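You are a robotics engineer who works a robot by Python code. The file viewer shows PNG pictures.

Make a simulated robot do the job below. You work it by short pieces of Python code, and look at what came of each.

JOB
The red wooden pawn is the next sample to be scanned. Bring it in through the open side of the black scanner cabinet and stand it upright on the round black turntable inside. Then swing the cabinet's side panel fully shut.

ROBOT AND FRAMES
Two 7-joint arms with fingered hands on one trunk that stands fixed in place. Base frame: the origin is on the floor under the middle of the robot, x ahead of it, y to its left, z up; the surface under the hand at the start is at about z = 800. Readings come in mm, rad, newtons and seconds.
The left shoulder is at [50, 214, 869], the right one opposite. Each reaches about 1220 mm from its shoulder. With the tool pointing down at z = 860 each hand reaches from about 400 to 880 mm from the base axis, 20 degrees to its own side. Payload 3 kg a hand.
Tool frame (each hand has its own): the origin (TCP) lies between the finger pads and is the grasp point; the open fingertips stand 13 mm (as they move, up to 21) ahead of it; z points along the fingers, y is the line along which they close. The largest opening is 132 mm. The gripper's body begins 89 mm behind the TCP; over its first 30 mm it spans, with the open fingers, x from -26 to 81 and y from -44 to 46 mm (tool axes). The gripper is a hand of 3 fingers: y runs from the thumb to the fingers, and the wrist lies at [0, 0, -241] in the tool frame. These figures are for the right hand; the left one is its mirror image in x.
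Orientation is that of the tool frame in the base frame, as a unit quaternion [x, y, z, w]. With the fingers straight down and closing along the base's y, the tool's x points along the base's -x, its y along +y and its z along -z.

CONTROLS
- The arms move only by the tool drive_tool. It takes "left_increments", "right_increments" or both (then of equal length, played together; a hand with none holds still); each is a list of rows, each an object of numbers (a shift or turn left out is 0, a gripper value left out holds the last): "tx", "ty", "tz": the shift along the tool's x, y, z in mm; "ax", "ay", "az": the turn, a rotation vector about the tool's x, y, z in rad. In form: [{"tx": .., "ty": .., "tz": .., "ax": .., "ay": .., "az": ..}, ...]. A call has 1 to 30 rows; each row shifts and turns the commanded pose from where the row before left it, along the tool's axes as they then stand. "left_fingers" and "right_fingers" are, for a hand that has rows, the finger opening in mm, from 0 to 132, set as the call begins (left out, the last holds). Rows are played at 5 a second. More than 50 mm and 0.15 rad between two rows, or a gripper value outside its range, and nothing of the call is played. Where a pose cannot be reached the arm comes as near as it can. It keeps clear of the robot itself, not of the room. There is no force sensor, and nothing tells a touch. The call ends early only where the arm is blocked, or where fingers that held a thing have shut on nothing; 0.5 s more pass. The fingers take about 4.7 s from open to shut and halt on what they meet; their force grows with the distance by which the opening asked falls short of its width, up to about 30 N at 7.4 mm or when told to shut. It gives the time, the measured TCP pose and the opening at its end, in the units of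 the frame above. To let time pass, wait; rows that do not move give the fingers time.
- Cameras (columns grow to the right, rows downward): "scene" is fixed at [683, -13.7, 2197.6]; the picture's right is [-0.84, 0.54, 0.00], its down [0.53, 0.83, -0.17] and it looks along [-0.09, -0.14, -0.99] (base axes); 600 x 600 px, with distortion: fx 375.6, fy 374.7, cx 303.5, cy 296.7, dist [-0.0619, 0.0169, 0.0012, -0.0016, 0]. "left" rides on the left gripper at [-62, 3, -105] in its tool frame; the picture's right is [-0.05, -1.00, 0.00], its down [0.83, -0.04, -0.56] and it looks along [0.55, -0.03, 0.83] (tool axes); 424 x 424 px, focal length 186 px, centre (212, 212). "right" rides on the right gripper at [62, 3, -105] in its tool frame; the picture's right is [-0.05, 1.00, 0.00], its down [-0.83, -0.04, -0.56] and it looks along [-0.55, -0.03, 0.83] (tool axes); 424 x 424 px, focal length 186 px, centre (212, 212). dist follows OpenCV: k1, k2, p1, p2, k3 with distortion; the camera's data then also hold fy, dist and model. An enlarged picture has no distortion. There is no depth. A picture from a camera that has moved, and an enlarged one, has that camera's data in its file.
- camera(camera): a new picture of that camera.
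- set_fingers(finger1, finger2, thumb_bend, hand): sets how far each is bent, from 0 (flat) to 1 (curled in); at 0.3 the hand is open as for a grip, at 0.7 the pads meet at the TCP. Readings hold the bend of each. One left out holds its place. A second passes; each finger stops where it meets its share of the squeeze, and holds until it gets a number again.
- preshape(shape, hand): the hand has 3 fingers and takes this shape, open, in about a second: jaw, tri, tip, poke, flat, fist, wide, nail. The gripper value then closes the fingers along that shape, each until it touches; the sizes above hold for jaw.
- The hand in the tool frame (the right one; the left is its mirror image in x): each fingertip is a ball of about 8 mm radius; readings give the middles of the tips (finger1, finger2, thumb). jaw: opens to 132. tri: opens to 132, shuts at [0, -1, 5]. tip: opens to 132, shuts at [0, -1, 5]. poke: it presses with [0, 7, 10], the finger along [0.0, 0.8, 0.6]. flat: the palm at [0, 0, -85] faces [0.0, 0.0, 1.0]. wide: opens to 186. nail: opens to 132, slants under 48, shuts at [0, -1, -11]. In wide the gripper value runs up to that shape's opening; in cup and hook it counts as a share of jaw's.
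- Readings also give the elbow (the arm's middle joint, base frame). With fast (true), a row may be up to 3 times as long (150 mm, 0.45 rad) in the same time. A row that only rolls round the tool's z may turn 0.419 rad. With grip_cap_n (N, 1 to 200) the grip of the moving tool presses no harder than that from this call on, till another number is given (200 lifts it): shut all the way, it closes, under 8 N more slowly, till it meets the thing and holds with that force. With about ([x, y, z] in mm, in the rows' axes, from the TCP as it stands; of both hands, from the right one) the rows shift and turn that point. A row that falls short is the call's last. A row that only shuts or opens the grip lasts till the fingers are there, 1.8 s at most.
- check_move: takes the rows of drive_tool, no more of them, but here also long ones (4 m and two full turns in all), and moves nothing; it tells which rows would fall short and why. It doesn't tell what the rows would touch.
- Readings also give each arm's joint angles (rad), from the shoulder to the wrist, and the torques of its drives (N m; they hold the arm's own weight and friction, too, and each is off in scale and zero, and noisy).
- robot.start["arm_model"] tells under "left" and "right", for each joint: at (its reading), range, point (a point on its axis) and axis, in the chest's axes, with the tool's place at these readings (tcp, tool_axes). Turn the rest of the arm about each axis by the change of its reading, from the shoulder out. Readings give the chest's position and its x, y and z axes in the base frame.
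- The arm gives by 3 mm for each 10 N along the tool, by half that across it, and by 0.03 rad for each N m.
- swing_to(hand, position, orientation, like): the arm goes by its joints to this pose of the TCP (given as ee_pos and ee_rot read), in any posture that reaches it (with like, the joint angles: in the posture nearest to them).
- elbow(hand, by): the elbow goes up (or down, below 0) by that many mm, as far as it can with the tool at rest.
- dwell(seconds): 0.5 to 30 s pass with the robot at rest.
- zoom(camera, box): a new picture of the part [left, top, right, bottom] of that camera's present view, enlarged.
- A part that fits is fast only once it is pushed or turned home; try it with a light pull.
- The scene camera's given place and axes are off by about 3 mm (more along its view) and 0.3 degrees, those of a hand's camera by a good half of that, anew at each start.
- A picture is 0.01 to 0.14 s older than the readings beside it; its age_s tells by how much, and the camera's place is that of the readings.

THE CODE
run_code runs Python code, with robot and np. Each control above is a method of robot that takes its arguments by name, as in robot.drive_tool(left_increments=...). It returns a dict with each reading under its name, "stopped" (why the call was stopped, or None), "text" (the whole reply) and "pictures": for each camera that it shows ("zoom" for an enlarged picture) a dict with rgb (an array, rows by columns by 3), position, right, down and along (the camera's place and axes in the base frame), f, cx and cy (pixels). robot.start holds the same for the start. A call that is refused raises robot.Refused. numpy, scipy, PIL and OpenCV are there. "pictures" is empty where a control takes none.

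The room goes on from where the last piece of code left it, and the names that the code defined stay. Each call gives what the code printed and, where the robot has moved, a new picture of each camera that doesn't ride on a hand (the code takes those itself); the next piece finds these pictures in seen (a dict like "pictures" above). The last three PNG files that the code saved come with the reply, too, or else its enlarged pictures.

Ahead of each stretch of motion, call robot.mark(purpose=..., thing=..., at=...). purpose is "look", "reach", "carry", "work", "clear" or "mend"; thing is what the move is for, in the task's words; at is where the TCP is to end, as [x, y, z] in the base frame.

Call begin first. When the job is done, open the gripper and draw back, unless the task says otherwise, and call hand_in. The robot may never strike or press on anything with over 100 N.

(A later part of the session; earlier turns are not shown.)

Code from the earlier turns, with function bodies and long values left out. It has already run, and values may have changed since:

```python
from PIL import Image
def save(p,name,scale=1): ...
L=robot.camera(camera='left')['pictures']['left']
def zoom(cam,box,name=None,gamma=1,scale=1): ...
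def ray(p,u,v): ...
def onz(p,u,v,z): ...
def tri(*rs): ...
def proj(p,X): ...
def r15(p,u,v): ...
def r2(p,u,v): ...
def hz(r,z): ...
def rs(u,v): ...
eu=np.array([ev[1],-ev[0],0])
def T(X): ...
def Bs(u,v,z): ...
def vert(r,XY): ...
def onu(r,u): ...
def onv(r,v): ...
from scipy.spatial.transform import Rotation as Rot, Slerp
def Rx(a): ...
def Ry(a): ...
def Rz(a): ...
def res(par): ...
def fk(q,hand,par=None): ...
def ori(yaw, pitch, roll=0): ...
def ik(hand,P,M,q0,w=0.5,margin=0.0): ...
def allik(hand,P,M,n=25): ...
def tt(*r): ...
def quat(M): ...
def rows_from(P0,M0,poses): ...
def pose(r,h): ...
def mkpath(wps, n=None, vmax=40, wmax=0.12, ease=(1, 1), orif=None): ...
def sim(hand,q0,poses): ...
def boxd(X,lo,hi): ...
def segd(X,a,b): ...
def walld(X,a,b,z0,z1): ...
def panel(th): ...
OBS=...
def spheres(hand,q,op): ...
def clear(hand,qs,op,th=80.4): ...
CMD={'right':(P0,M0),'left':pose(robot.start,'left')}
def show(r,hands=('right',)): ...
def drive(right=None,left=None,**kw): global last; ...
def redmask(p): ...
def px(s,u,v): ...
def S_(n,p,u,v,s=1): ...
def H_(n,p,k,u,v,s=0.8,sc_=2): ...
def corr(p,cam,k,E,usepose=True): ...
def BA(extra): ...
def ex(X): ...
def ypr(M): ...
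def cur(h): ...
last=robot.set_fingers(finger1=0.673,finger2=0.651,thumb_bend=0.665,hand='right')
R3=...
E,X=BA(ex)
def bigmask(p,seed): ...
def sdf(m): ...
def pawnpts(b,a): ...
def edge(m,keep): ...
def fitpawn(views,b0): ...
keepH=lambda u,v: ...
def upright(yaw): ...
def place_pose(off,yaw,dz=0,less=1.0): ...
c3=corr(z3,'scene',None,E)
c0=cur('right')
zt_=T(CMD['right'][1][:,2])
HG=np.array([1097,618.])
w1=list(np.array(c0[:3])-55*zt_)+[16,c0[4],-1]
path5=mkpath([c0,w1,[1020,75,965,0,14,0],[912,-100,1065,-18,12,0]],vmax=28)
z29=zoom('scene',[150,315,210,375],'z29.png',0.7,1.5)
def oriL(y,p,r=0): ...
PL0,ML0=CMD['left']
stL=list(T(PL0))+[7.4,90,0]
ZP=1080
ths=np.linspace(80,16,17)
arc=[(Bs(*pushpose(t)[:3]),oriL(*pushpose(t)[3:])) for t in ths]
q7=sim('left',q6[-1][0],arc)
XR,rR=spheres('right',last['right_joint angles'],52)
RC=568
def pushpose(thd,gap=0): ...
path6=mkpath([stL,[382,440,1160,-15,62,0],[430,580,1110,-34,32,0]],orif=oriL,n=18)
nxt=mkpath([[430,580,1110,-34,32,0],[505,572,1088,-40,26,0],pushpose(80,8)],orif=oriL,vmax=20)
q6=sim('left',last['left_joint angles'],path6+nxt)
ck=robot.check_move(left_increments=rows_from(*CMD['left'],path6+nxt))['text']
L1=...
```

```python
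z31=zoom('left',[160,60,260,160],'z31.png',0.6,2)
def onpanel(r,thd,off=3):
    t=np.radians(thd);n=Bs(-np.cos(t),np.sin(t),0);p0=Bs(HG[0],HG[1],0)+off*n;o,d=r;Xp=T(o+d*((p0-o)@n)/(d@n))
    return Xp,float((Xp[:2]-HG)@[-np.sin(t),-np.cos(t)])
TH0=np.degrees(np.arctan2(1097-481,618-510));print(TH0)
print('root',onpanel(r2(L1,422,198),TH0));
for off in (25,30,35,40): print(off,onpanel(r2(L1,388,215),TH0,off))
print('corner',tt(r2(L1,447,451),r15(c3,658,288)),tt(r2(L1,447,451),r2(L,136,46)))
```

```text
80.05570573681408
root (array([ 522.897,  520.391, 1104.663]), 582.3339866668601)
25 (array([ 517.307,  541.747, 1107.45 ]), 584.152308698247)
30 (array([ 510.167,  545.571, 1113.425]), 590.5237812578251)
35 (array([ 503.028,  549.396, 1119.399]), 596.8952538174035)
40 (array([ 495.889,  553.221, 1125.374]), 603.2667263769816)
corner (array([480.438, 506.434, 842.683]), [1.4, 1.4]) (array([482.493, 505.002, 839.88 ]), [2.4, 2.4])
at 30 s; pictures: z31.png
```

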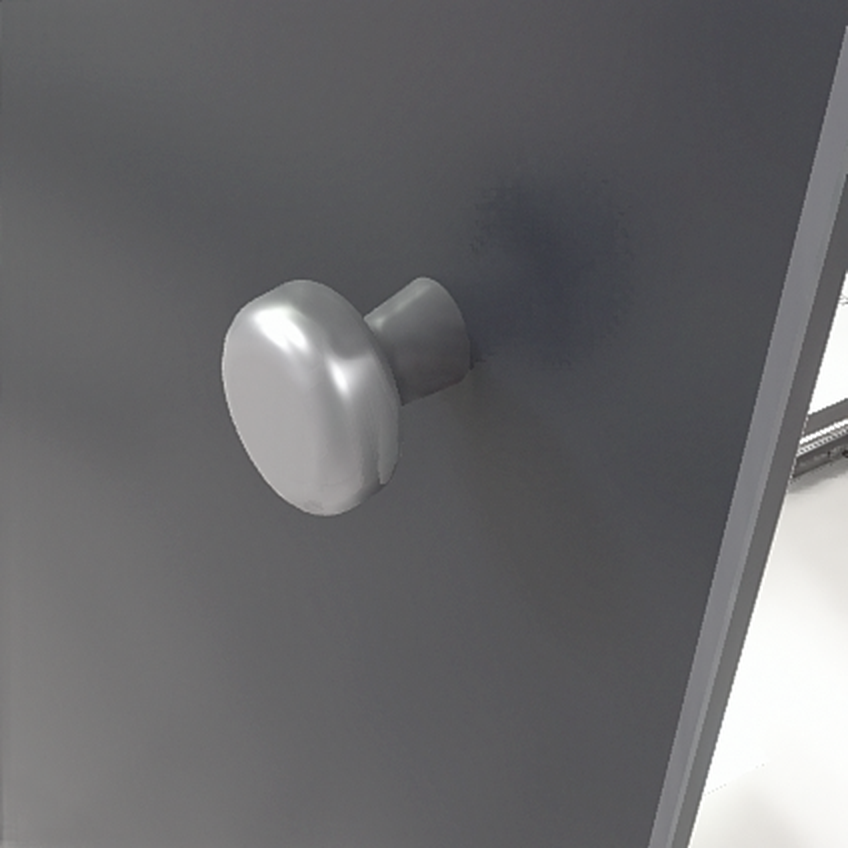

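```python
ZP=1170
def pushpose(thd,gap=0):
    t=np.radians(thd);c=HG+RC*np.array([-np.sin(t),-np.cos(t)])+(3+15+gap)*np.array([-np.cos(t),np.sin(t)])
    return [c[0],c[1],ZP,np.interp(thd,[15,80],[-22,-44]),np.interp(thd,[15,80],[14,24]),0]
nxt=mkpath([cur('left'),[500,574,1160,-40,26,0],pushpose(80,6)],orif=oriL,vmax=24)
arc=mkpath([pushpose(80,6)]+[pushpose(t) for t in np.linspace(76,18,16)],orif=oriL,n=30)
q6=sim('left',last['left_joint angles'],nxt);q7=sim('left',q6[-1][0],arc)
for q in q6[-1:]+q7[::4]: print(q[0],round(q[1],1))
print(clear('left',q6,10),clear('left',q7,0,th=0))
print('arm-arm',[round((np.linalg.norm(spheres('left',q[0],0)[0][:,None]-XR[None],axis=2)-rR[None]-rR[:,None]).min()) for q in q7])
ck=robot.check_move(left_increments=rows_from(*CMD['left'],nxt+arc[1::2]))['text'];print(ck)
```

```text
[-0.238  0.246  0.438  0.134  0.549  0.599 -0.032] 0.0
[-0.248  0.241  0.443  0.139  0.533  0.594 -0.033] 0.0
[-0.37   0.152  0.505  0.231  0.31   0.471 -0.003] 0.0
[-0.442  0.1    0.525  0.316  0.225  0.34   0.068] 0.0
[-0.558  0.087  0.519  0.357  0.242  0.237  0.119] 0.0
[-0.735  0.101  0.506  0.352  0.311  0.165  0.147] 0.0
[-0.939  0.143  0.488  0.303  0.423  0.133  0.164] 0.0
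[-1.073  0.225  0.434  0.218  0.606  0.146  0.223] 0.0
[-1.     0.323  0.309  0.135  0.75   0.17   0.42 ] 0.0
{'side2': (82, 28), 'panel': (-4, 31)} {'side2': (99, 0)}
arm-arm [271, 270, 271, 276, 281, 285, 287, 289, 277, 257, 239, 221, 205, 191, 179, 170, 160, 152, 141, 132, 127, 123, 117, 114, 92, 72, 54, 42, 37, 36]
Traceback (most recent call last):
  File "code33", line 12, in <module>
    ck=robot.check_move(left_increments=rows_from(*CMD['left'],nxt+arc[1::2]))['text'];print(ck)
       ~~~~~~~~~~~~~~~~^^^^^^^^^^^^^^^^^^^^^^^^^^^^^^^^^^^^^^^^^^^^^^^^^^^^^^^
Refused: the rows must be a list of 1 to 30 entries
at 30 s; pictures: none, as the robot has not moved
```

```python
def curL(): return list(T(CMD['left'][0]))+ypr(CMD['left'][1]@Rz(np.pi))
nxt=mkpath([curL(),[500,574,1160,-40,26,0],pushpose(80,6)],orif=oriL,vmax=24)
arc=mkpath([pushpose(80,6)]+[pushpose(t) for t in np.linspace(76,22,16)],orif=oriL,n=28)
q6=sim('left',last['left_joint angles'],nxt);q7=sim('left',q6[-1][0],arc)
OBS['knob']=lambda X:np.linalg.norm(X-[519,536,1112],axis=1)-16
print(len(nxt),clear('left',q6,10));del OBS['knob']
print('arm-arm',[round((np.linalg.norm(spheres('left',q[0],0)[0][:,None]-XR[None],axis=2)-rR[None]-rR[:,None]).min()) for q in q7])
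ck=robot.check_move(left_increments=rows_from(*CMD['left'],nxt+arc[1::2]))['text'];print(ck)
if 'every row' in ck and len(nxt)<12:
    robot.mark(purpose='reach',thing="cabinet's side panel",at=[float(x) for x in nxt[-1][0]])
    r=drive(left=nxt)
    L2=robot.camera(camera='left')['pictures']['left'];save(L2,'L2.png',2)
```

```text
9 {'side2': (80, 5), 'knob': (28, 7), 'panel': (-4, 8)}
arm-arm [264, 263, 266, 272, 279, 284, 288, 290, 275, 255, 237, 219, 203, 189, 178, 169, 159, 150, 139, 131, 126, 122, 116, 107, 84, 67, 58, 55]
every row is in reach
left fingertips at the last pose, as now bent (base frame): [[808.0, -362.0, 1181.0], [804.0, -357.0, 1158.0], [786.0, -372.0, 1170.0]]
t 32.2 stopped None
left T [ 533.145  541.524 1170.5  ] err [-0.317 -1.479  0.5  ] rot err [-0.001 -0.001  0.007] open 0.0
 q [-0.227, 0.246, 0.431, 0.138, 0.557, 0.597, -0.04] tau [-0.44, -14.99, -6.87, -3.84, 2.39, 0.15, 0.09] 
 bend [0.72, 0.72, 0.72] [[-12.5, 3.0, 3.7], [12.5, 2.9, 4.2], [0.3, -4.7, 2.2]]
at 32 s; pictures: scene, L2.png
```

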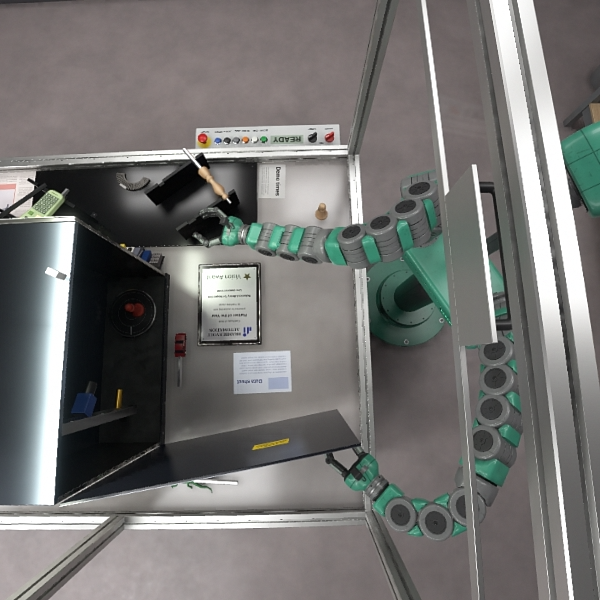

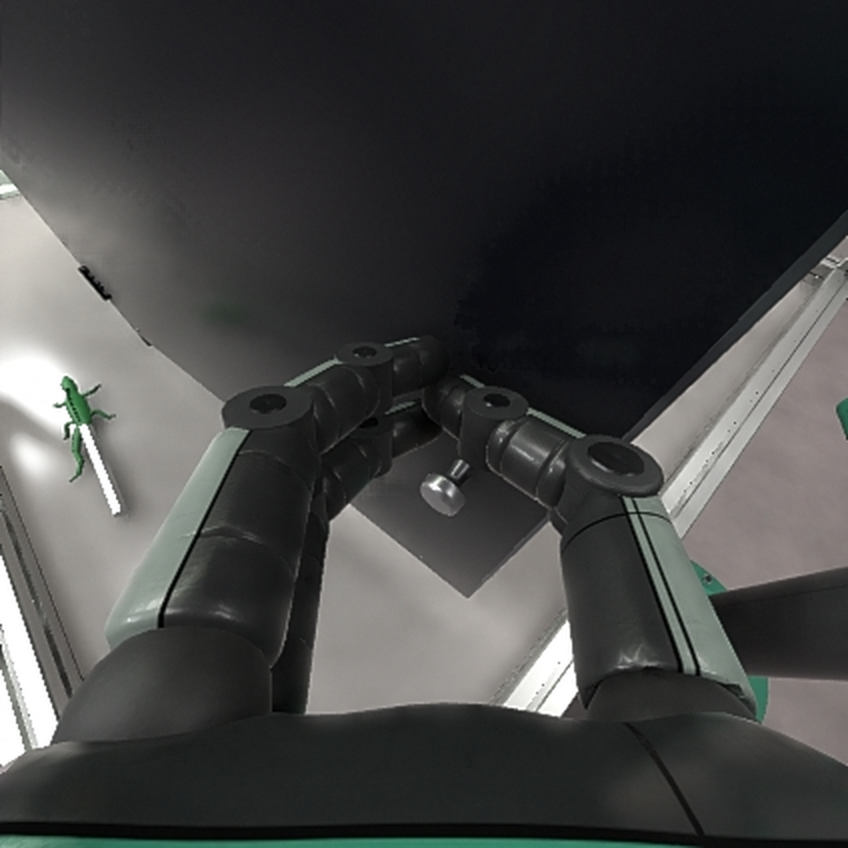

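```python
print('knob',tt(r2(L1,393,213),r2(L2,443,494)),tt(r2(L1,421,197),r2(L2,463,467)))
robot.mark(purpose='work',thing="cabinet's side panel",at=[float(x) for x in arc[-1][0]])
r=drive(left=arc)
L3=robot.camera(camera='left')['pictures']['left'];save(L3,'L3.png',2)
R6=robot.camera(camera='right')['pictures']['right'];save(R6,'R6.png',2)
z32=zoom('scene',[20,180,360,520],'z32.png',0.7,1.5)
```

```text
knob (array([ 523.816,  535.726, 1102.035]), [0.1, 0.1]) (array([ 527.477,  517.936, 1101.587]), [0.0, 0.0])
t 38.3 stopped None
left T [ 865.855   98.41  1171.7  ] err [-1.679  0.307  1.7  ] rot err [ 0.003 -0.005 -0.002] open 0.0
 q [-0.937, 0.272, 0.305, 0.206, 0.869, 0.145, 0.204] tau [-0.32, -18.2, -5.62, -4.7, 0.94, -0.08, 0.08] 
 bend [0.72, 0.72, 0.7] [[-12.1, 3.0, 5.0], [12.0, 3.1, 5.3], [0.3, -4.7, 2.2]]
at 38 s; pictures: scene, L3.png, R6.png, z32.png
```

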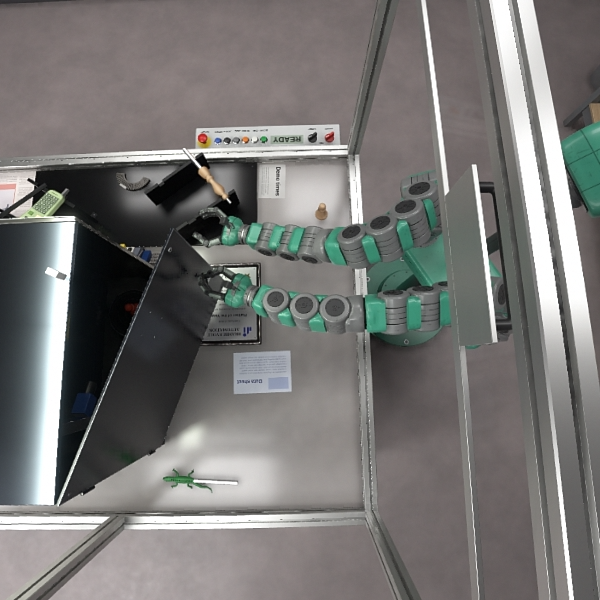

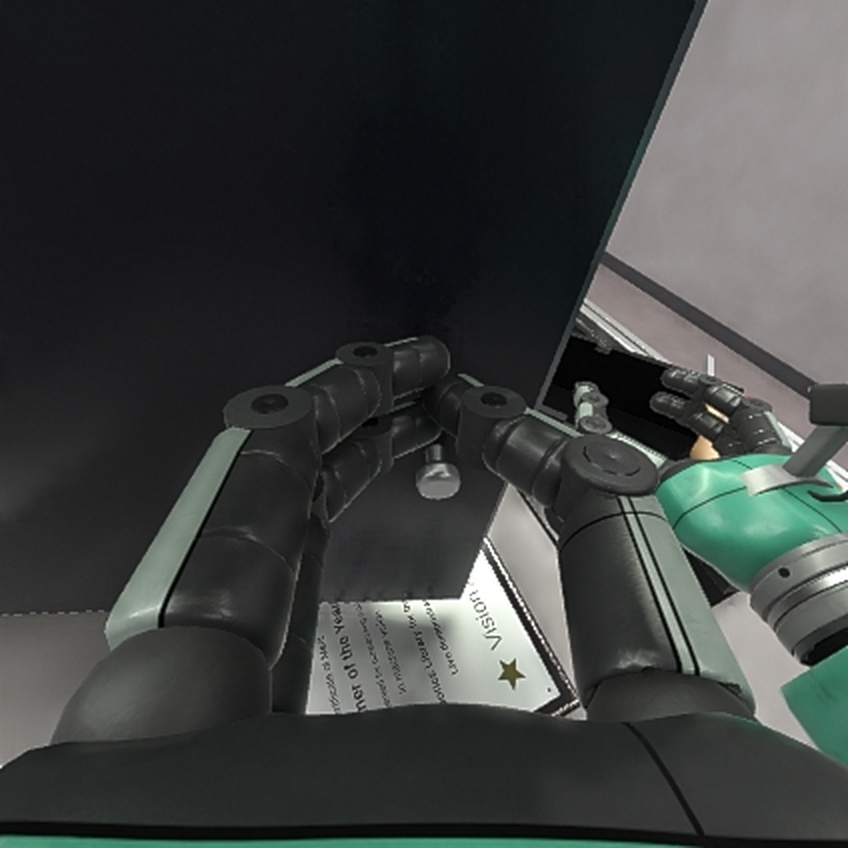

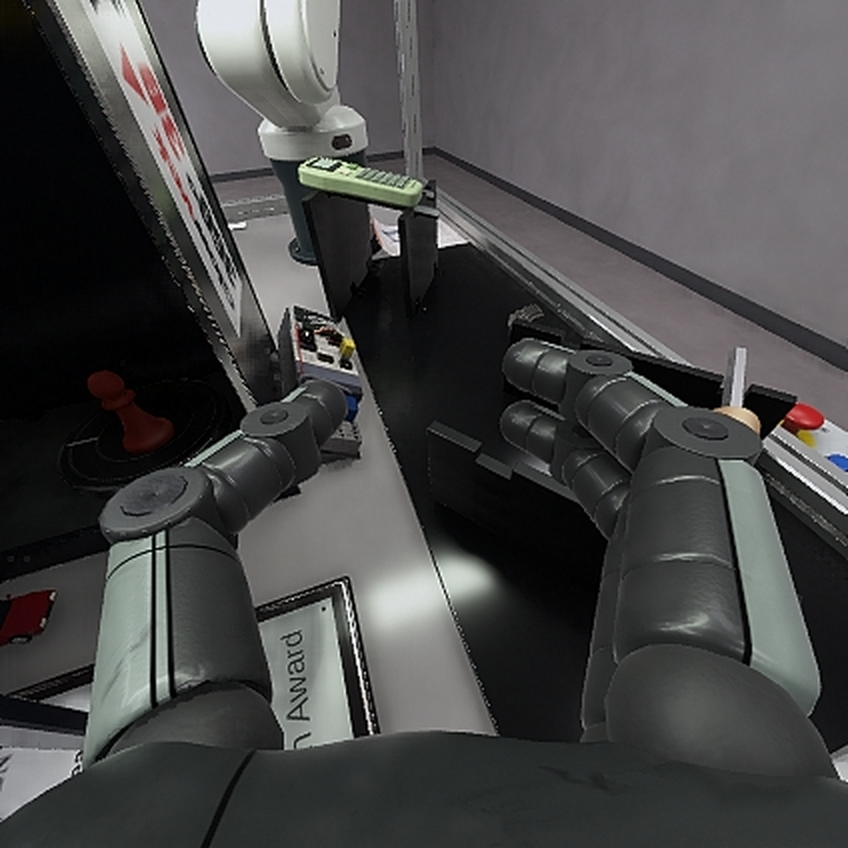

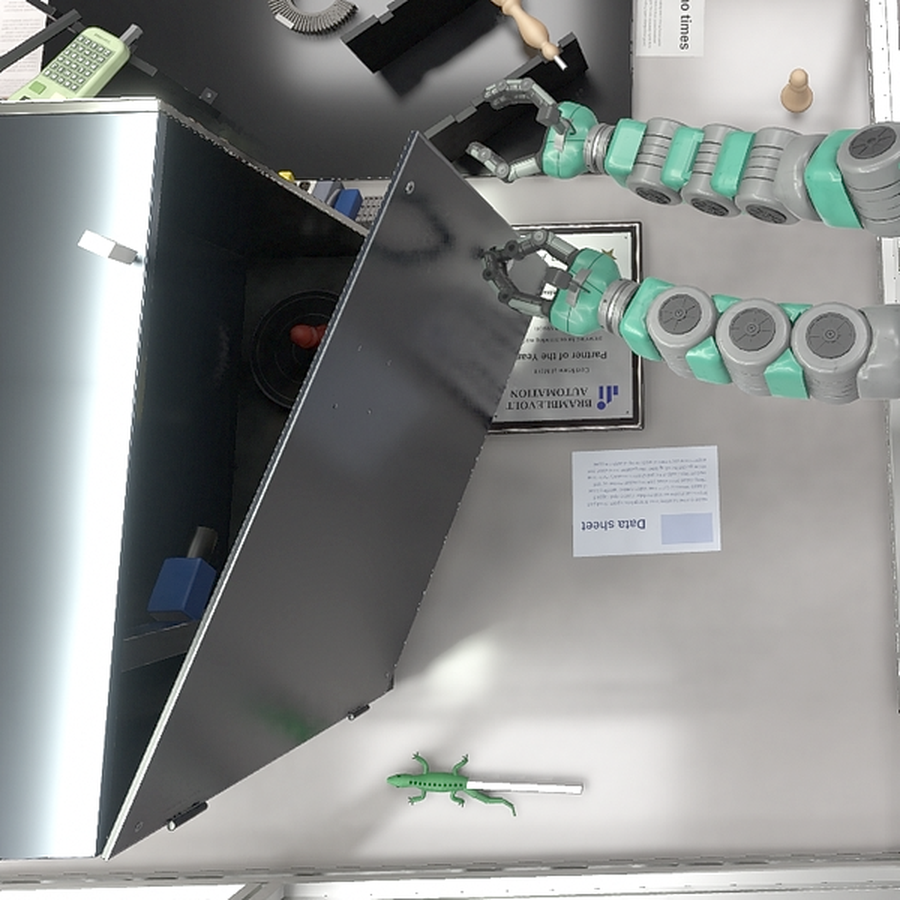

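```python
c32=corr(z32,'scene',None,E);e_=T(hz(r15(c32,416,132),1400));print(e_,np.degrees(np.arctan2(HG[0]-e_[0],HG[1]-e_[1])))
def pp2(t):
    p=pushpose(t);p[3]=np.interp(t,[10,22],[-14,pushpose(22)[3]]);p[4]=np.interp(t,[10,22],[6,pushpose(22)[4]]);return p
arc2=mkpath([pp2(t) for t in np.linspace(22,11,6)],orif=oriL,vmax=22)
q8=sim('left',last['left_joint angles'],arc2)
for q in q8: print(q[0],round(q[1],1))
def aa(qs): return [round((np.linalg.norm(spheres('left',q[0],0)[0][:,None]-XR[None],axis=2)-rR[None]-rR[:,None]).min()) for q in qs]
print(aa(q8))
back=mkpath([pp2(11),[880,135,1170,-14,18,0],[680,300,1170,-5,40,0]],orif=oriL)
q9=sim('left',q8[-1][0],back)
for q in q9[::2]: print(q[0],round(q[1],1))
print(aa(q9),clear('left',q9,0,th=11))
print(robot.check_move(left_increments=rows_from(*CMD['left'],arc2+back))['text'])
```

```text
[ 881.108   35.645 1400.   ] 20.340833984633885
[-0.937  0.277  0.3    0.201  0.875  0.144  0.214] 0.0
[-0.947  0.287  0.295  0.191  0.899  0.139  0.219] 0.0
[-0.956  0.307  0.283  0.173  0.937  0.132  0.236] 0.0
[-0.949  0.332  0.258  0.149  0.974  0.122  0.277] 0.0
[-0.914  0.36   0.217  0.123  0.986  0.111  0.353] 0.0
[-0.857  0.384  0.166  0.099  0.951  0.1    0.469] 0.0
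[-0.81   0.401  0.127  0.081  0.881  0.094  0.589] 0.0
[-0.792  0.407  0.112  0.073  0.843  0.092  0.643] 0.0
[59, 50, 37, 24, 10, 5, 6, 7]
[-0.813  0.397  0.13   0.084  0.864  0.093  0.6  ] 0.0
[-0.867  0.332  0.196  0.155  0.822  0.092  0.503] 0.0
[-0.751  0.26   0.165  0.236  0.654  0.09   0.623] 0.0
[-0.597  0.208  0.102  0.289  0.543  0.109  0.78 ] 0.0
[-0.469  0.165  0.053  0.324  0.471  0.14   0.901] 0.0
[-0.37   0.132  0.022  0.346  0.42   0.174  0.983] 0.0
[-0.336  0.122  0.014  0.352  0.403  0.187  1.007] 0.0
[6, 6, 21, 38, 61, 85, 104, 120, 136, 152, 166, 173, 175] {'panel': (4, 0)}
every row is in reach
left fingertips at the last pose, as now bent (base frame): [[748.0, -95.0, 1177.0], [735.0, -86.0, 1158.0], [736.0, -96.0, 1169.0]]
at 38 s; pictures: scene
```

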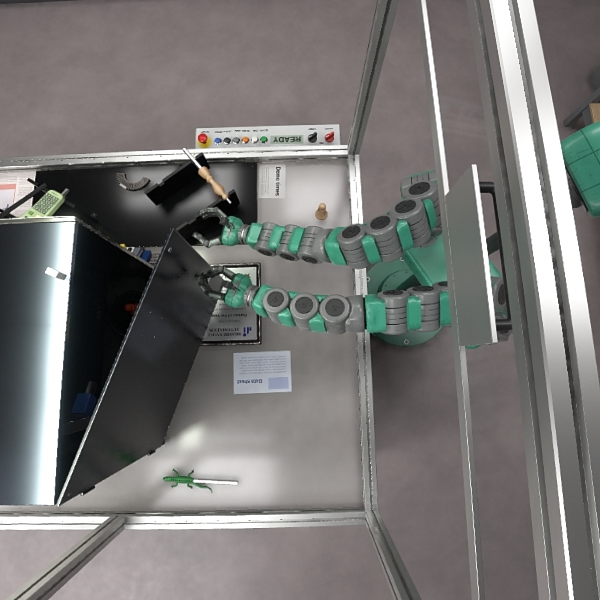

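```python
back=mkpath([curL(),[790,150,1175,-19,20,0],[600,390,1180,0,42,0]],orif=oriL)
q9=sim('left',last['left_joint angles'],back);print(q9[-1],aa(q9),clear('left',q9,0,th=20.3))
def rp(thd,gap=0):
    t=np.radians(thd);c=HG+RC*np.array([-np.sin(t),-np.cos(t)])+(3+15+gap)*np.array([-np.cos(t),np.sin(t)])
    return [c[0],c[1],1040,np.interp(thd,[0,21],[-3,-16]),10,0]
pr=mkpath([cur('right'),[828,-35,1050,-20,11,0],[835,75,1042,-17,10,0],rp(20.5,10)],vmax=28)
arc3=mkpath([rp(20.5,10)]+[rp(t) for t in np.linspace(18,1,8)],vmax=20)
q10=sim('right',last['right_joint angles'],pr);q11=sim('right',q10[-1][0],arc3)
for q in (q10+q11)[::3]: print(q[0],round(q[1],1))
print([clear('right',[q],max(0,52-5*i),th=20.5).get('panel') for i,q in enumerate(q10)],clear('right',q10,52,th=20.5))
XL,rL=spheres('left',q9[-1][0],0)
print([round((np.linalg.norm(spheres('right',q[0],0)[0][:,None]-XL[None],axis=2)-rL[None]-rL[:,None]).min()) for q in q10+q11])
ck=robot.check_move(left_increments=rows_from(*CMD['left'],back))['text'];print(ck)
if 'every row' in ck:
    robot.mark(purpose='clear',thing="cabinet's side panel",at=[float(x) for x in back[-1][0]])
    r=drive(left=back)
    print(robot.check_move(right_increments=rows_from(*CMD['right'],pr+arc3))['text'])
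```

```text
(array([-0.123,  0.075, -0.013,  0.39 ,  0.558,  0.211,  0.842]), np.float64(0.0001268952005746575), np.float64(7.223122423206882e-07)) [65, 75, 92, 98, 106, 116, 126, 142, 161, 183, 206, 226, 239, 243] {'panel': (19, 0)}
[ 0.485  0.15  -0.47   0.48  -1.974  0.141 -1.608] 0.0
[ 0.302  0.137 -0.492  0.526 -1.828  0.148 -1.604] 0.0
[ 0.139  0.154 -0.456  0.517 -1.526  0.187 -1.881] 0.0
[ 0.081  0.184 -0.415  0.473 -1.408  0.228 -2.077] 0.0
[ 0.143  0.206 -0.393  0.435 -1.432  0.238 -2.158] 0.0
[ 0.213  0.213 -0.396  0.422 -1.499  0.227 -2.14 ] 0.0
[ 0.355  0.229 -0.399  0.391 -1.653  0.204 -2.098] 0.0
[ 0.477  0.256 -0.384  0.348 -1.789  0.186 -2.114] 0.0
[ 0.55   0.294 -0.343  0.299 -1.887  0.169 -2.199] 0.0
[(56, 0), (57, 0), (60, 0), (60, 0), (58, 0), (43, 0), (29, 0), (27, 0), (31, 0), (34, 0), (21, 0), (11, 0), (7, 0)] {'panel': (5, 12)}
[239, 228, 212, 195, 181, 173, 169, 166, 163, 153, 147, 144, 143, 144, 147, 153, 161, 172, 183, 194, 204, 215, 228, 240, 252, 258, 261]
every row is in reach
left fingertips at the last pose, as now bent (base frame): [[726.0, 24.0, 1187.0], [712.0, 32.0, 1169.0], [714.0, 22.0, 1179.0]]
t 41.4 stopped None
left T [ 599.286  389.084 1180.5  ] err [-0.714 -0.916  0.5  ] rot err [ 0.003 -0.001  0.002] open 0.0
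 q [-0.045, 0.072, -0.08, 0.391, 0.757, 0.227, 0.74] tau [0.37, -13.53, 1.74, -4.54, 0.83, -0.64, 0.11] 
 bend [0.72, 0.72, 0.7] [[-12.1, 3.0, 5.0], [12.0, 3.1, 5.3], [0.3, -4.7, 2.2]]
every row is in reach
right fingertips at the last pose, as now bent (base frame): [[931.0, -537.0, 1049.0], [927.0, -535.0, 1026.0], [967.0, -479.0, 1038.0]]
at 41 s; pictures: scene
```

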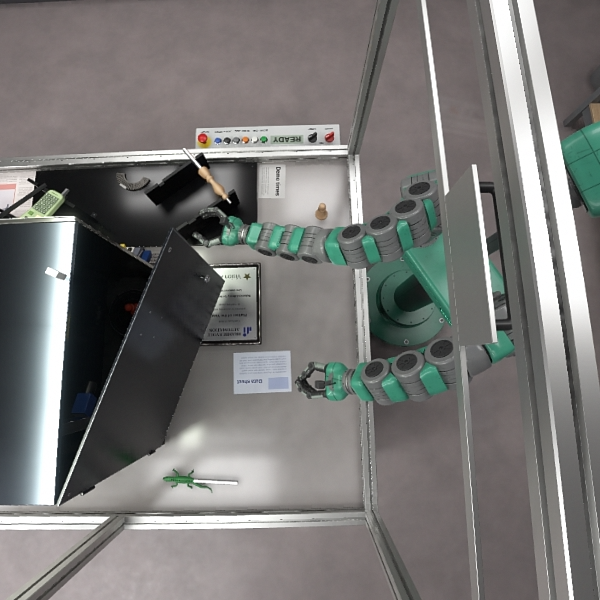

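```python
arc3=mkpath([rp(20.5,10)]+[rp(t) for t in np.linspace(18,0,8)],vmax=18)
robot.mark(purpose='reach',thing="cabinet's side panel",at=[float(x) for x in pr[-1][0]])
r=drive(right=pr,right_fingers=0)
if r['stopped'] is None and np.linalg.norm(pose(r,'right')[0]-CMD['right'][0])<5:
    R7=robot.camera(camera='right')['pictures']['right']
    robot.mark(purpose='work',thing="cabinet's side panel",at=[float(x) for x in arc3[-1][0]+8*eu])
    r=drive(right=arc3)
R8=robot.camera(camera='right')['pictures']['right'];Image.fromarray((255*(R8['rgb']/255.)**0.6).astype(np.uint8)).resize((848,848),Image.LANCZOS).save('R8.png')
z33=zoom('scene',[55,195,205,345],'z33.png',0.6,1.5)
```

```text
t 44.5 stopped None
right T [ 872.415   95.22  1037.6  ] err [ 0.56  -0.556 -2.4  ] rot err [-0.007  0.    -0.003] open 0.0
 q [0.094, 0.211, -0.337, 0.442, -1.517, 0.257, -2.143] tau [0.33, -17.04, 2.81, -3.05, -0.78, 0.99, -0.04] 
 bend [0.72, 0.72, 0.7] [[12.2, 2.7, 3.9], [-12.1, 2.0, 5.0], [-0.1, -2.4, 2.8]]
t 48.0 stopped None
right T [1080.62    49.542 1037.3  ] err [ 1.62  -0.458 -2.7  ] rot err [-0.005 -0.004 -0.002] open 0.0
 q [0.581, 0.314, -0.33, 0.271, -1.88, 0.159, -2.286] tau [0.4, -18.75, 4.96, -5.42, -0.65, 0.83, -0.04] 
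 bend [0.71, 0.72, 0.71] [[12.2, 5.1, 4.8], [-11.6, 4.0, 4.9], [0.2, -3.3, 2.8]]
at 48 s; pictures: scene, R8.png, z33.png
```

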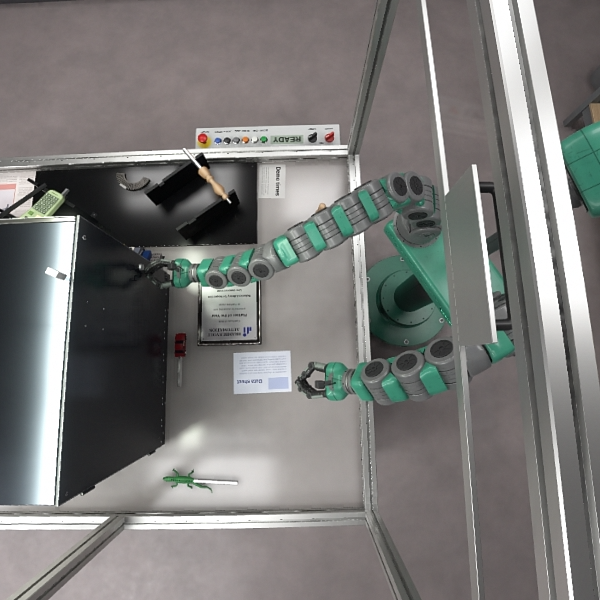

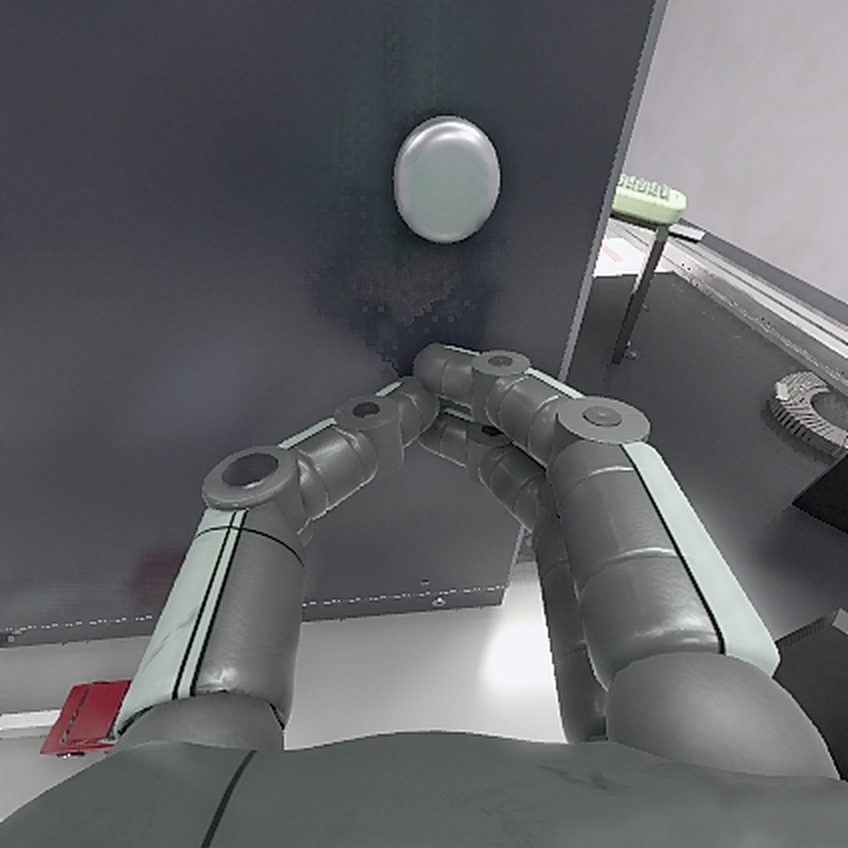

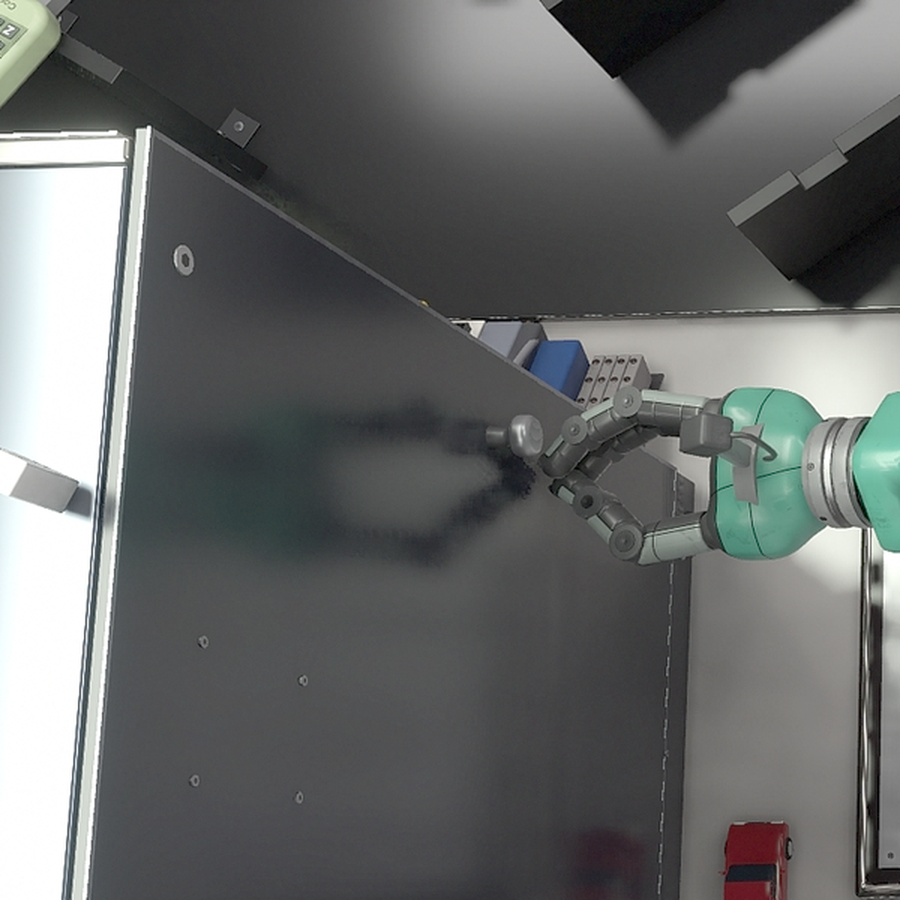

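```python
z34=zoom('scene',[55,200,105,250],'z34.png',0.8,1.5)
z35=zoom('scene',[35,465,85,515],'z35.png',0.8,1.5)
z36=zoom('scene',[140,255,190,305],'z36.png',0.5,1.5)
```

```text
at 48 s; pictures: z34.png, z35.png, z36.png
```

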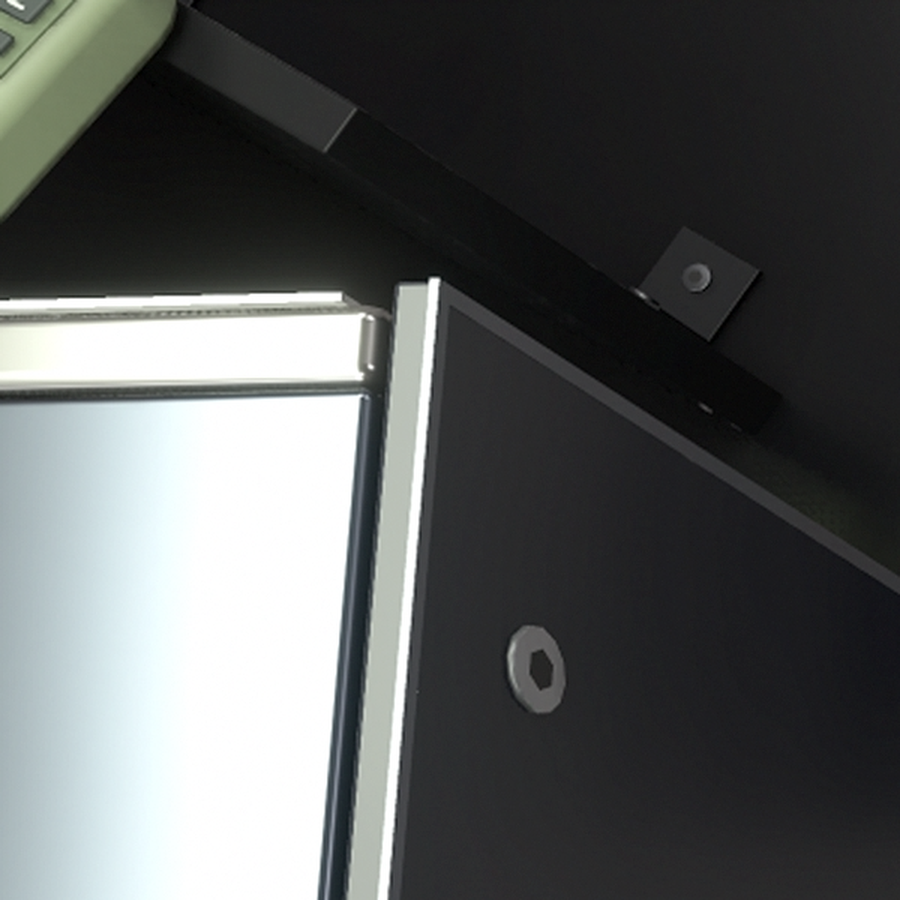

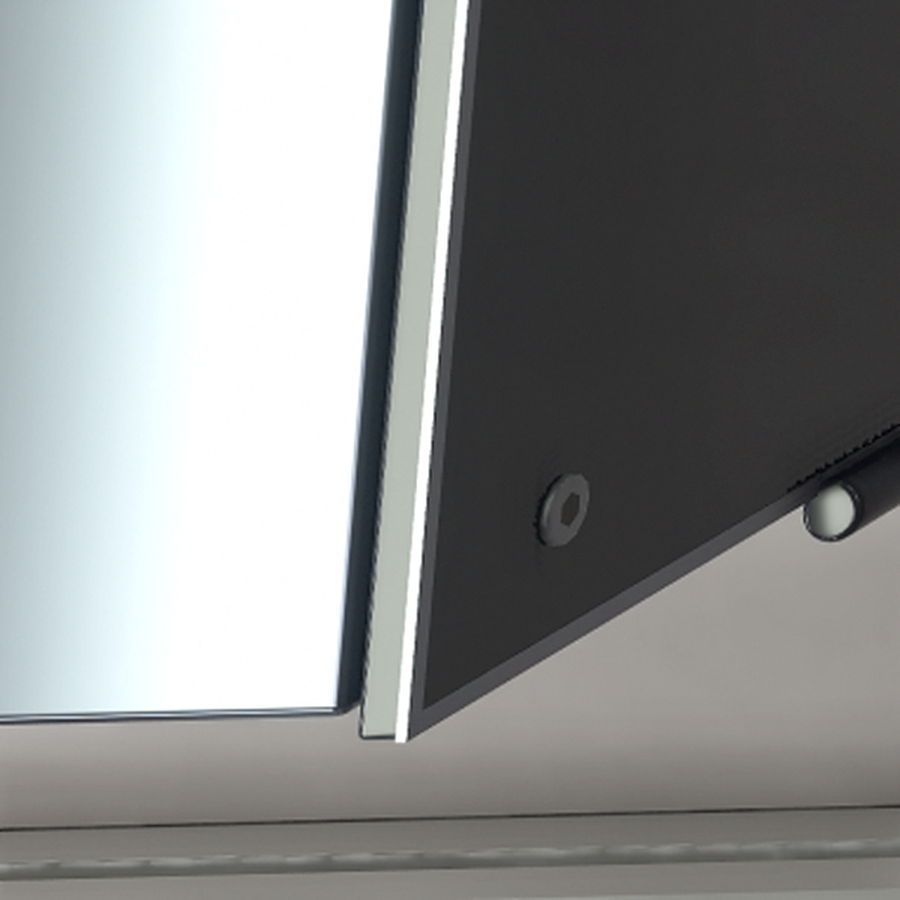

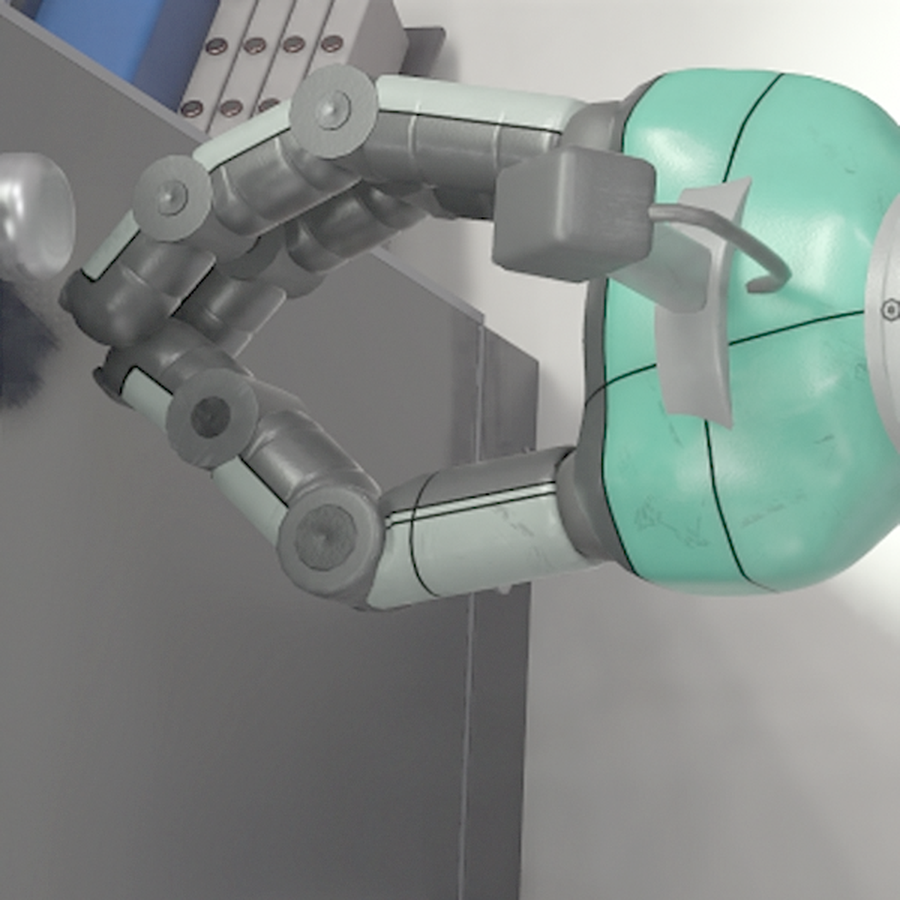

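```python
P,M=CMD['right']
r=drive(right=[(P+d*eu,M) for d in (3,5.5,7.5)])
z37=zoom('scene',[55,200,105,250],'z37.png',0.8,1.5)
def seam(z):
    g=z['rgb'][380:400].astype(float).mean((0,2));return np.round(g[226:280:2]).astype(int)
print(seam(z34));print(seam(z37))
```

```text
t 49.0 stopped None
right T [1084.081   48.23  1037.5  ] err [-2.419 -1.77  -2.5  ] rot err [-0.008  0.    -0.   ] open 0.0
 q [0.576, 0.319, -0.321, 0.265, -1.88, 0.159, -2.304] tau [0.36, -25.06, 5.23, -18.77, -1.62, 1.94, -0.06] 
 bend [0.72, 0.72, 0.71] [[12.7, 4.2, 4.6], [-11.6, 4.0, 4.9], [0.2, -3.3, 2.8]]
[255 237  86  60  91  71  34  27  25  21  37  81 165 174 173 173 173 173 174 174 173 181 252 255 250  98  50]
[255 237  85  60  91  71  34  27  25  21  37  81 166 174 173 173 174 174 174 174 173 181 251 255 250  99  50]
at 49 s; pictures: scene, z37.png
```

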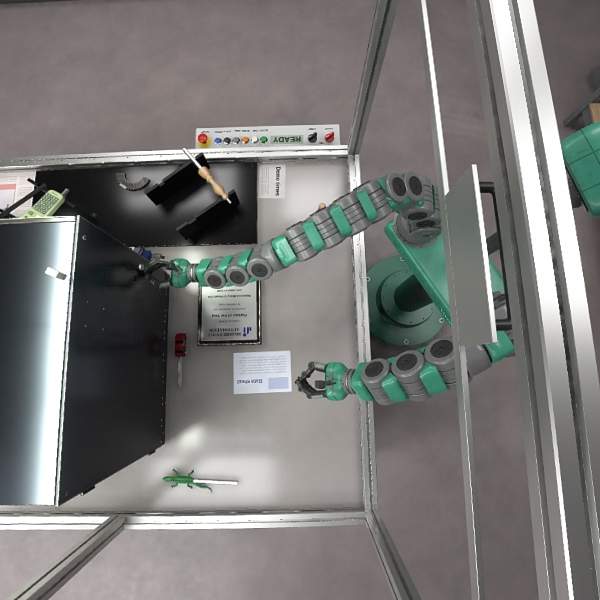

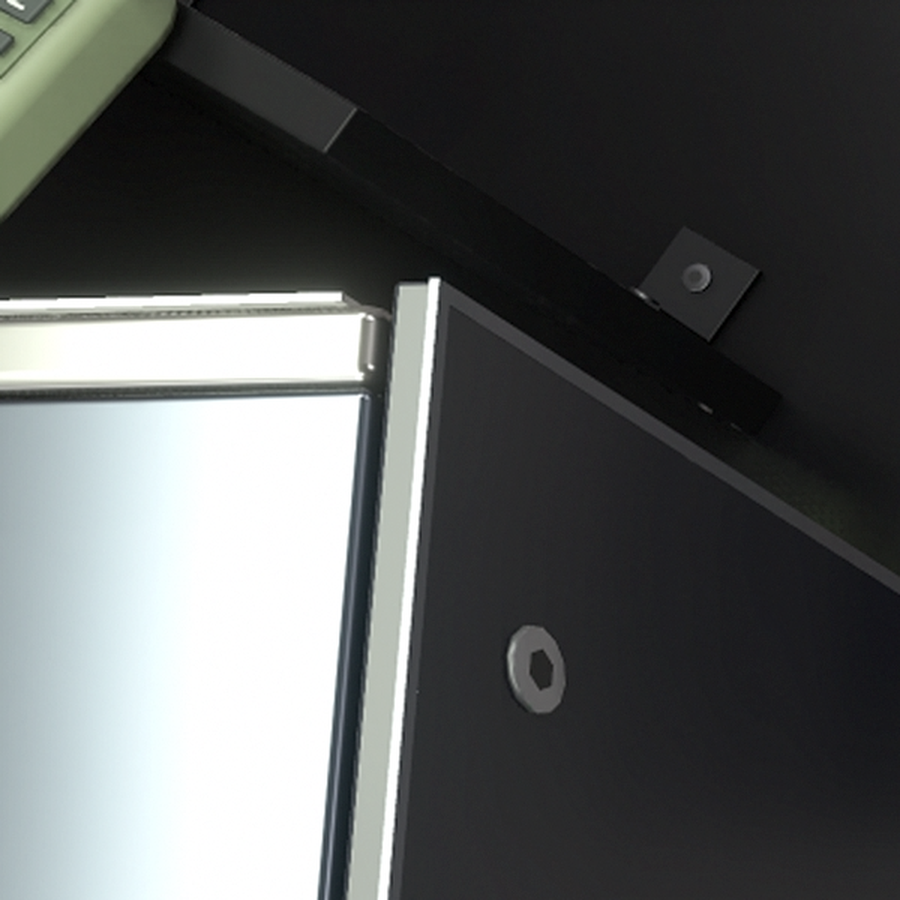

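```python
out=mkpath([cur('right'),[1020,45,1046,-5,10,0],[890,0,1085,-15,14,0]],vmax=24)
ck=robot.check_move(right_increments=rows_from(*CMD['right'],out))['text'];print(ck,clear('right',sim('right',last['right_joint angles'],out)[2:],132,th=0))
if 'every row' in ck:
    robot.mark(purpose='clear',thing="cabinet's side panel",at=[float(x) for x in out[-1][0]])
    r=drive(right=out,left=[CMD['left']]*len(out),right_fingers=110,left_fingers=110)
z38=zoom('scene',[55,200,105,250],'z38.png',0.8,1.5);print(seam(z37));print(seam(z38))
sf=robot.camera(camera='scene')['pictures']['scene'];save(sf,'sf.png',2)
```

```text
every row is in reach
right fingertips at the last pose, as now bent (base frame): [[766.0, -464.0, 1095.0], [763.0, -461.0, 1071.0], [770.0, -456.0, 1083.0]] {'wallR': (39, 0), 'panel': (24, 0)}
t 51.8 stopped None
right T [ 890.115    0.165 1083.5  ] err [ 0.115  0.165 -1.5  ] rot err [-0.007 -0.004 -0.002] open 110.2
 q [0.3, 0.15, -0.386, 0.461, -1.625, 0.152, -2.08] tau [-0.17, -14.41, 3.37, -3.69, -0.38, 0.58, -0.01] 
 bend [0.36, 0.36, 0.37] [[12.4, 62.8, 5.0], [-12.7, 62.5, 5.8], [-0.5, -63.9, 4.0]]
left T [ 598.757  390.166 1182.   ] err [-1.243  0.166  2.   ] rot err [ 0.002 -0.002  0.002] open 109.0
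 q [-0.045, 0.072, -0.08, 0.391, 0.757, 0.227, 0.738] tau [-0.2, -13.16, 1.57, -4.97, 0.82, -0.5, 0.15] 
 bend [0.37, 0.37, 0.37] [[-11.4, 62.5, 4.2], [12.0, 63.1, 5.0], [-0.3, -64.3, 4.2]]
[255 237  85  60  91  71  34  27  25  21  37  81 166 174 173 173 174 174 174 174 173 181 251 255 250  99  50]
[255 237  86  60  91  71  34  27  25  21  37  81 166 174 173 173 173 174 174 174 172 181 251 255 250  98  49]
at 52 s; pictures: scene, z38.png, sf.png
```

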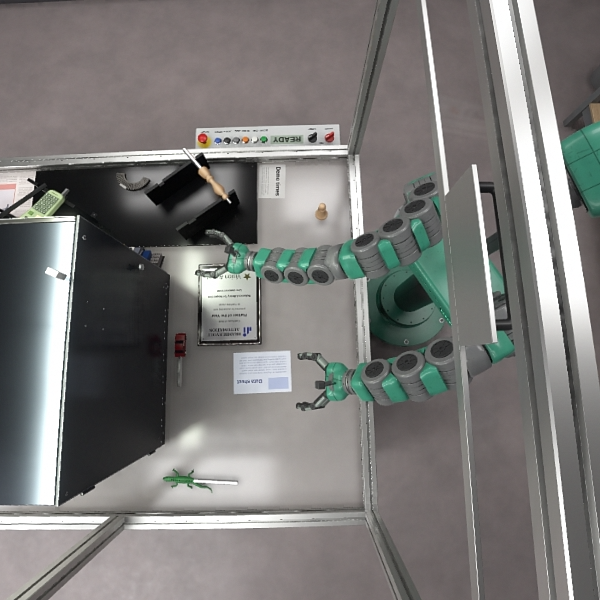

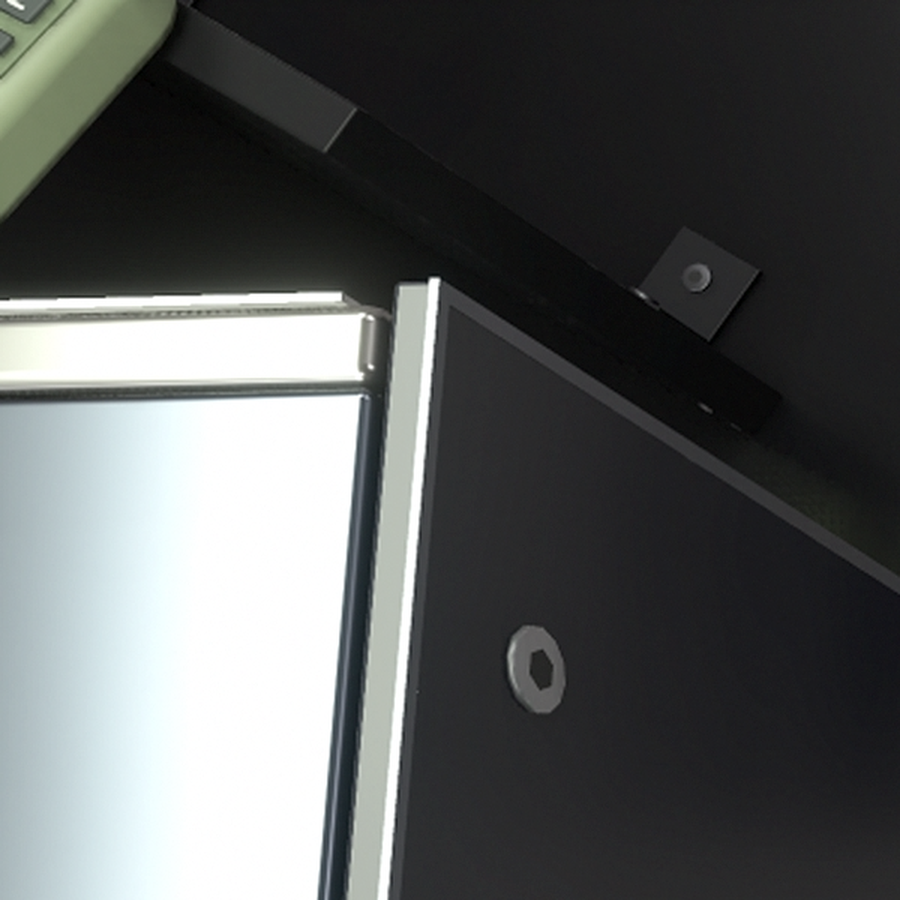

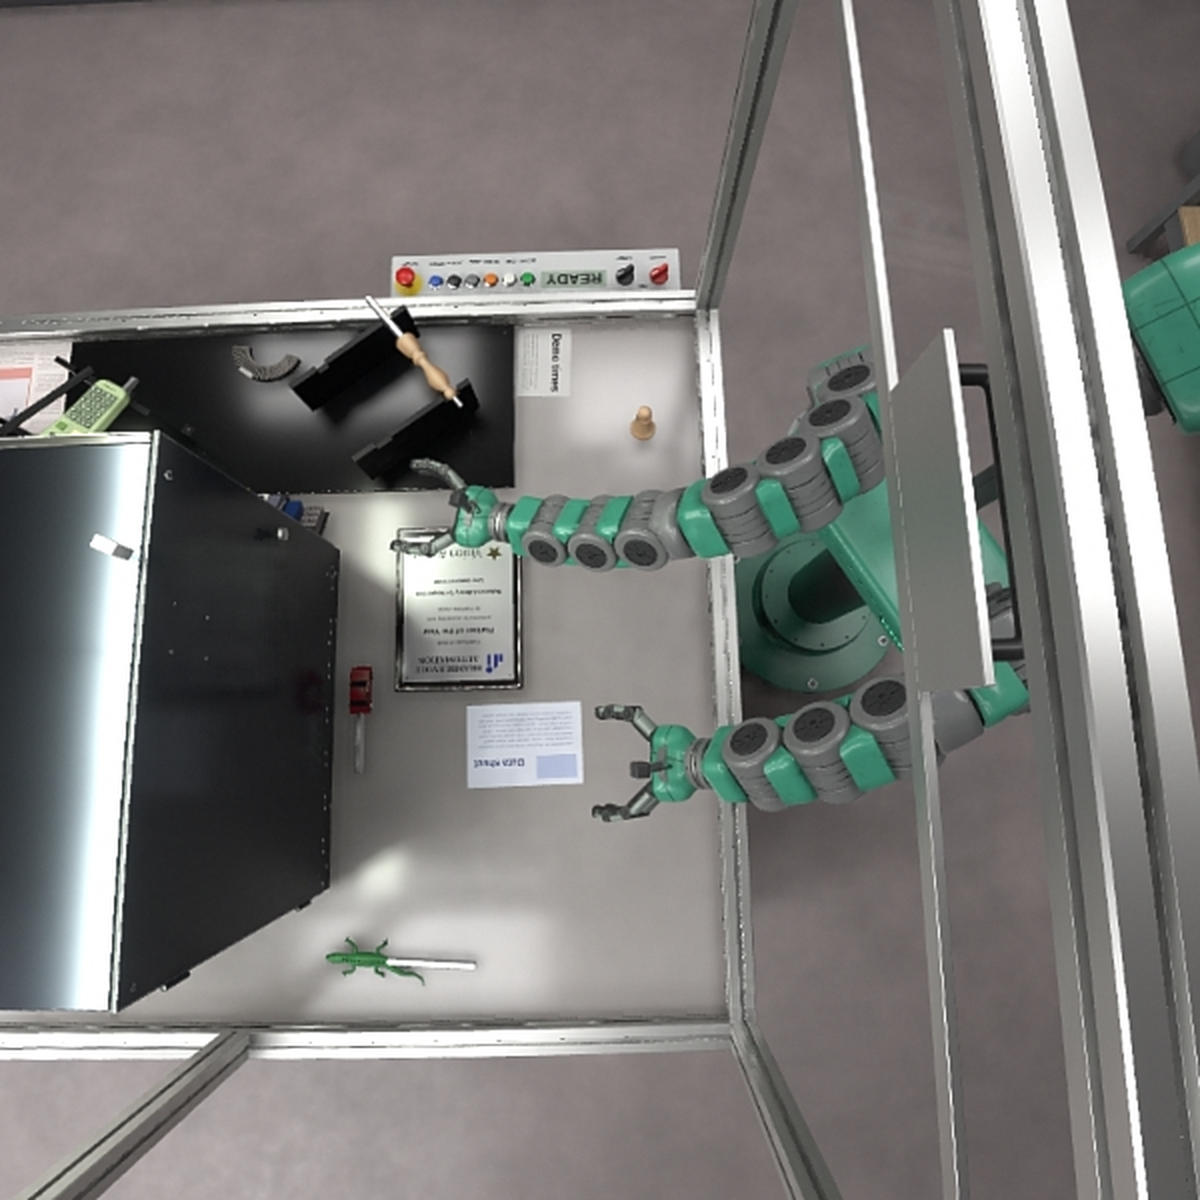

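Request:
hand_in()

```text
Handed in.
```

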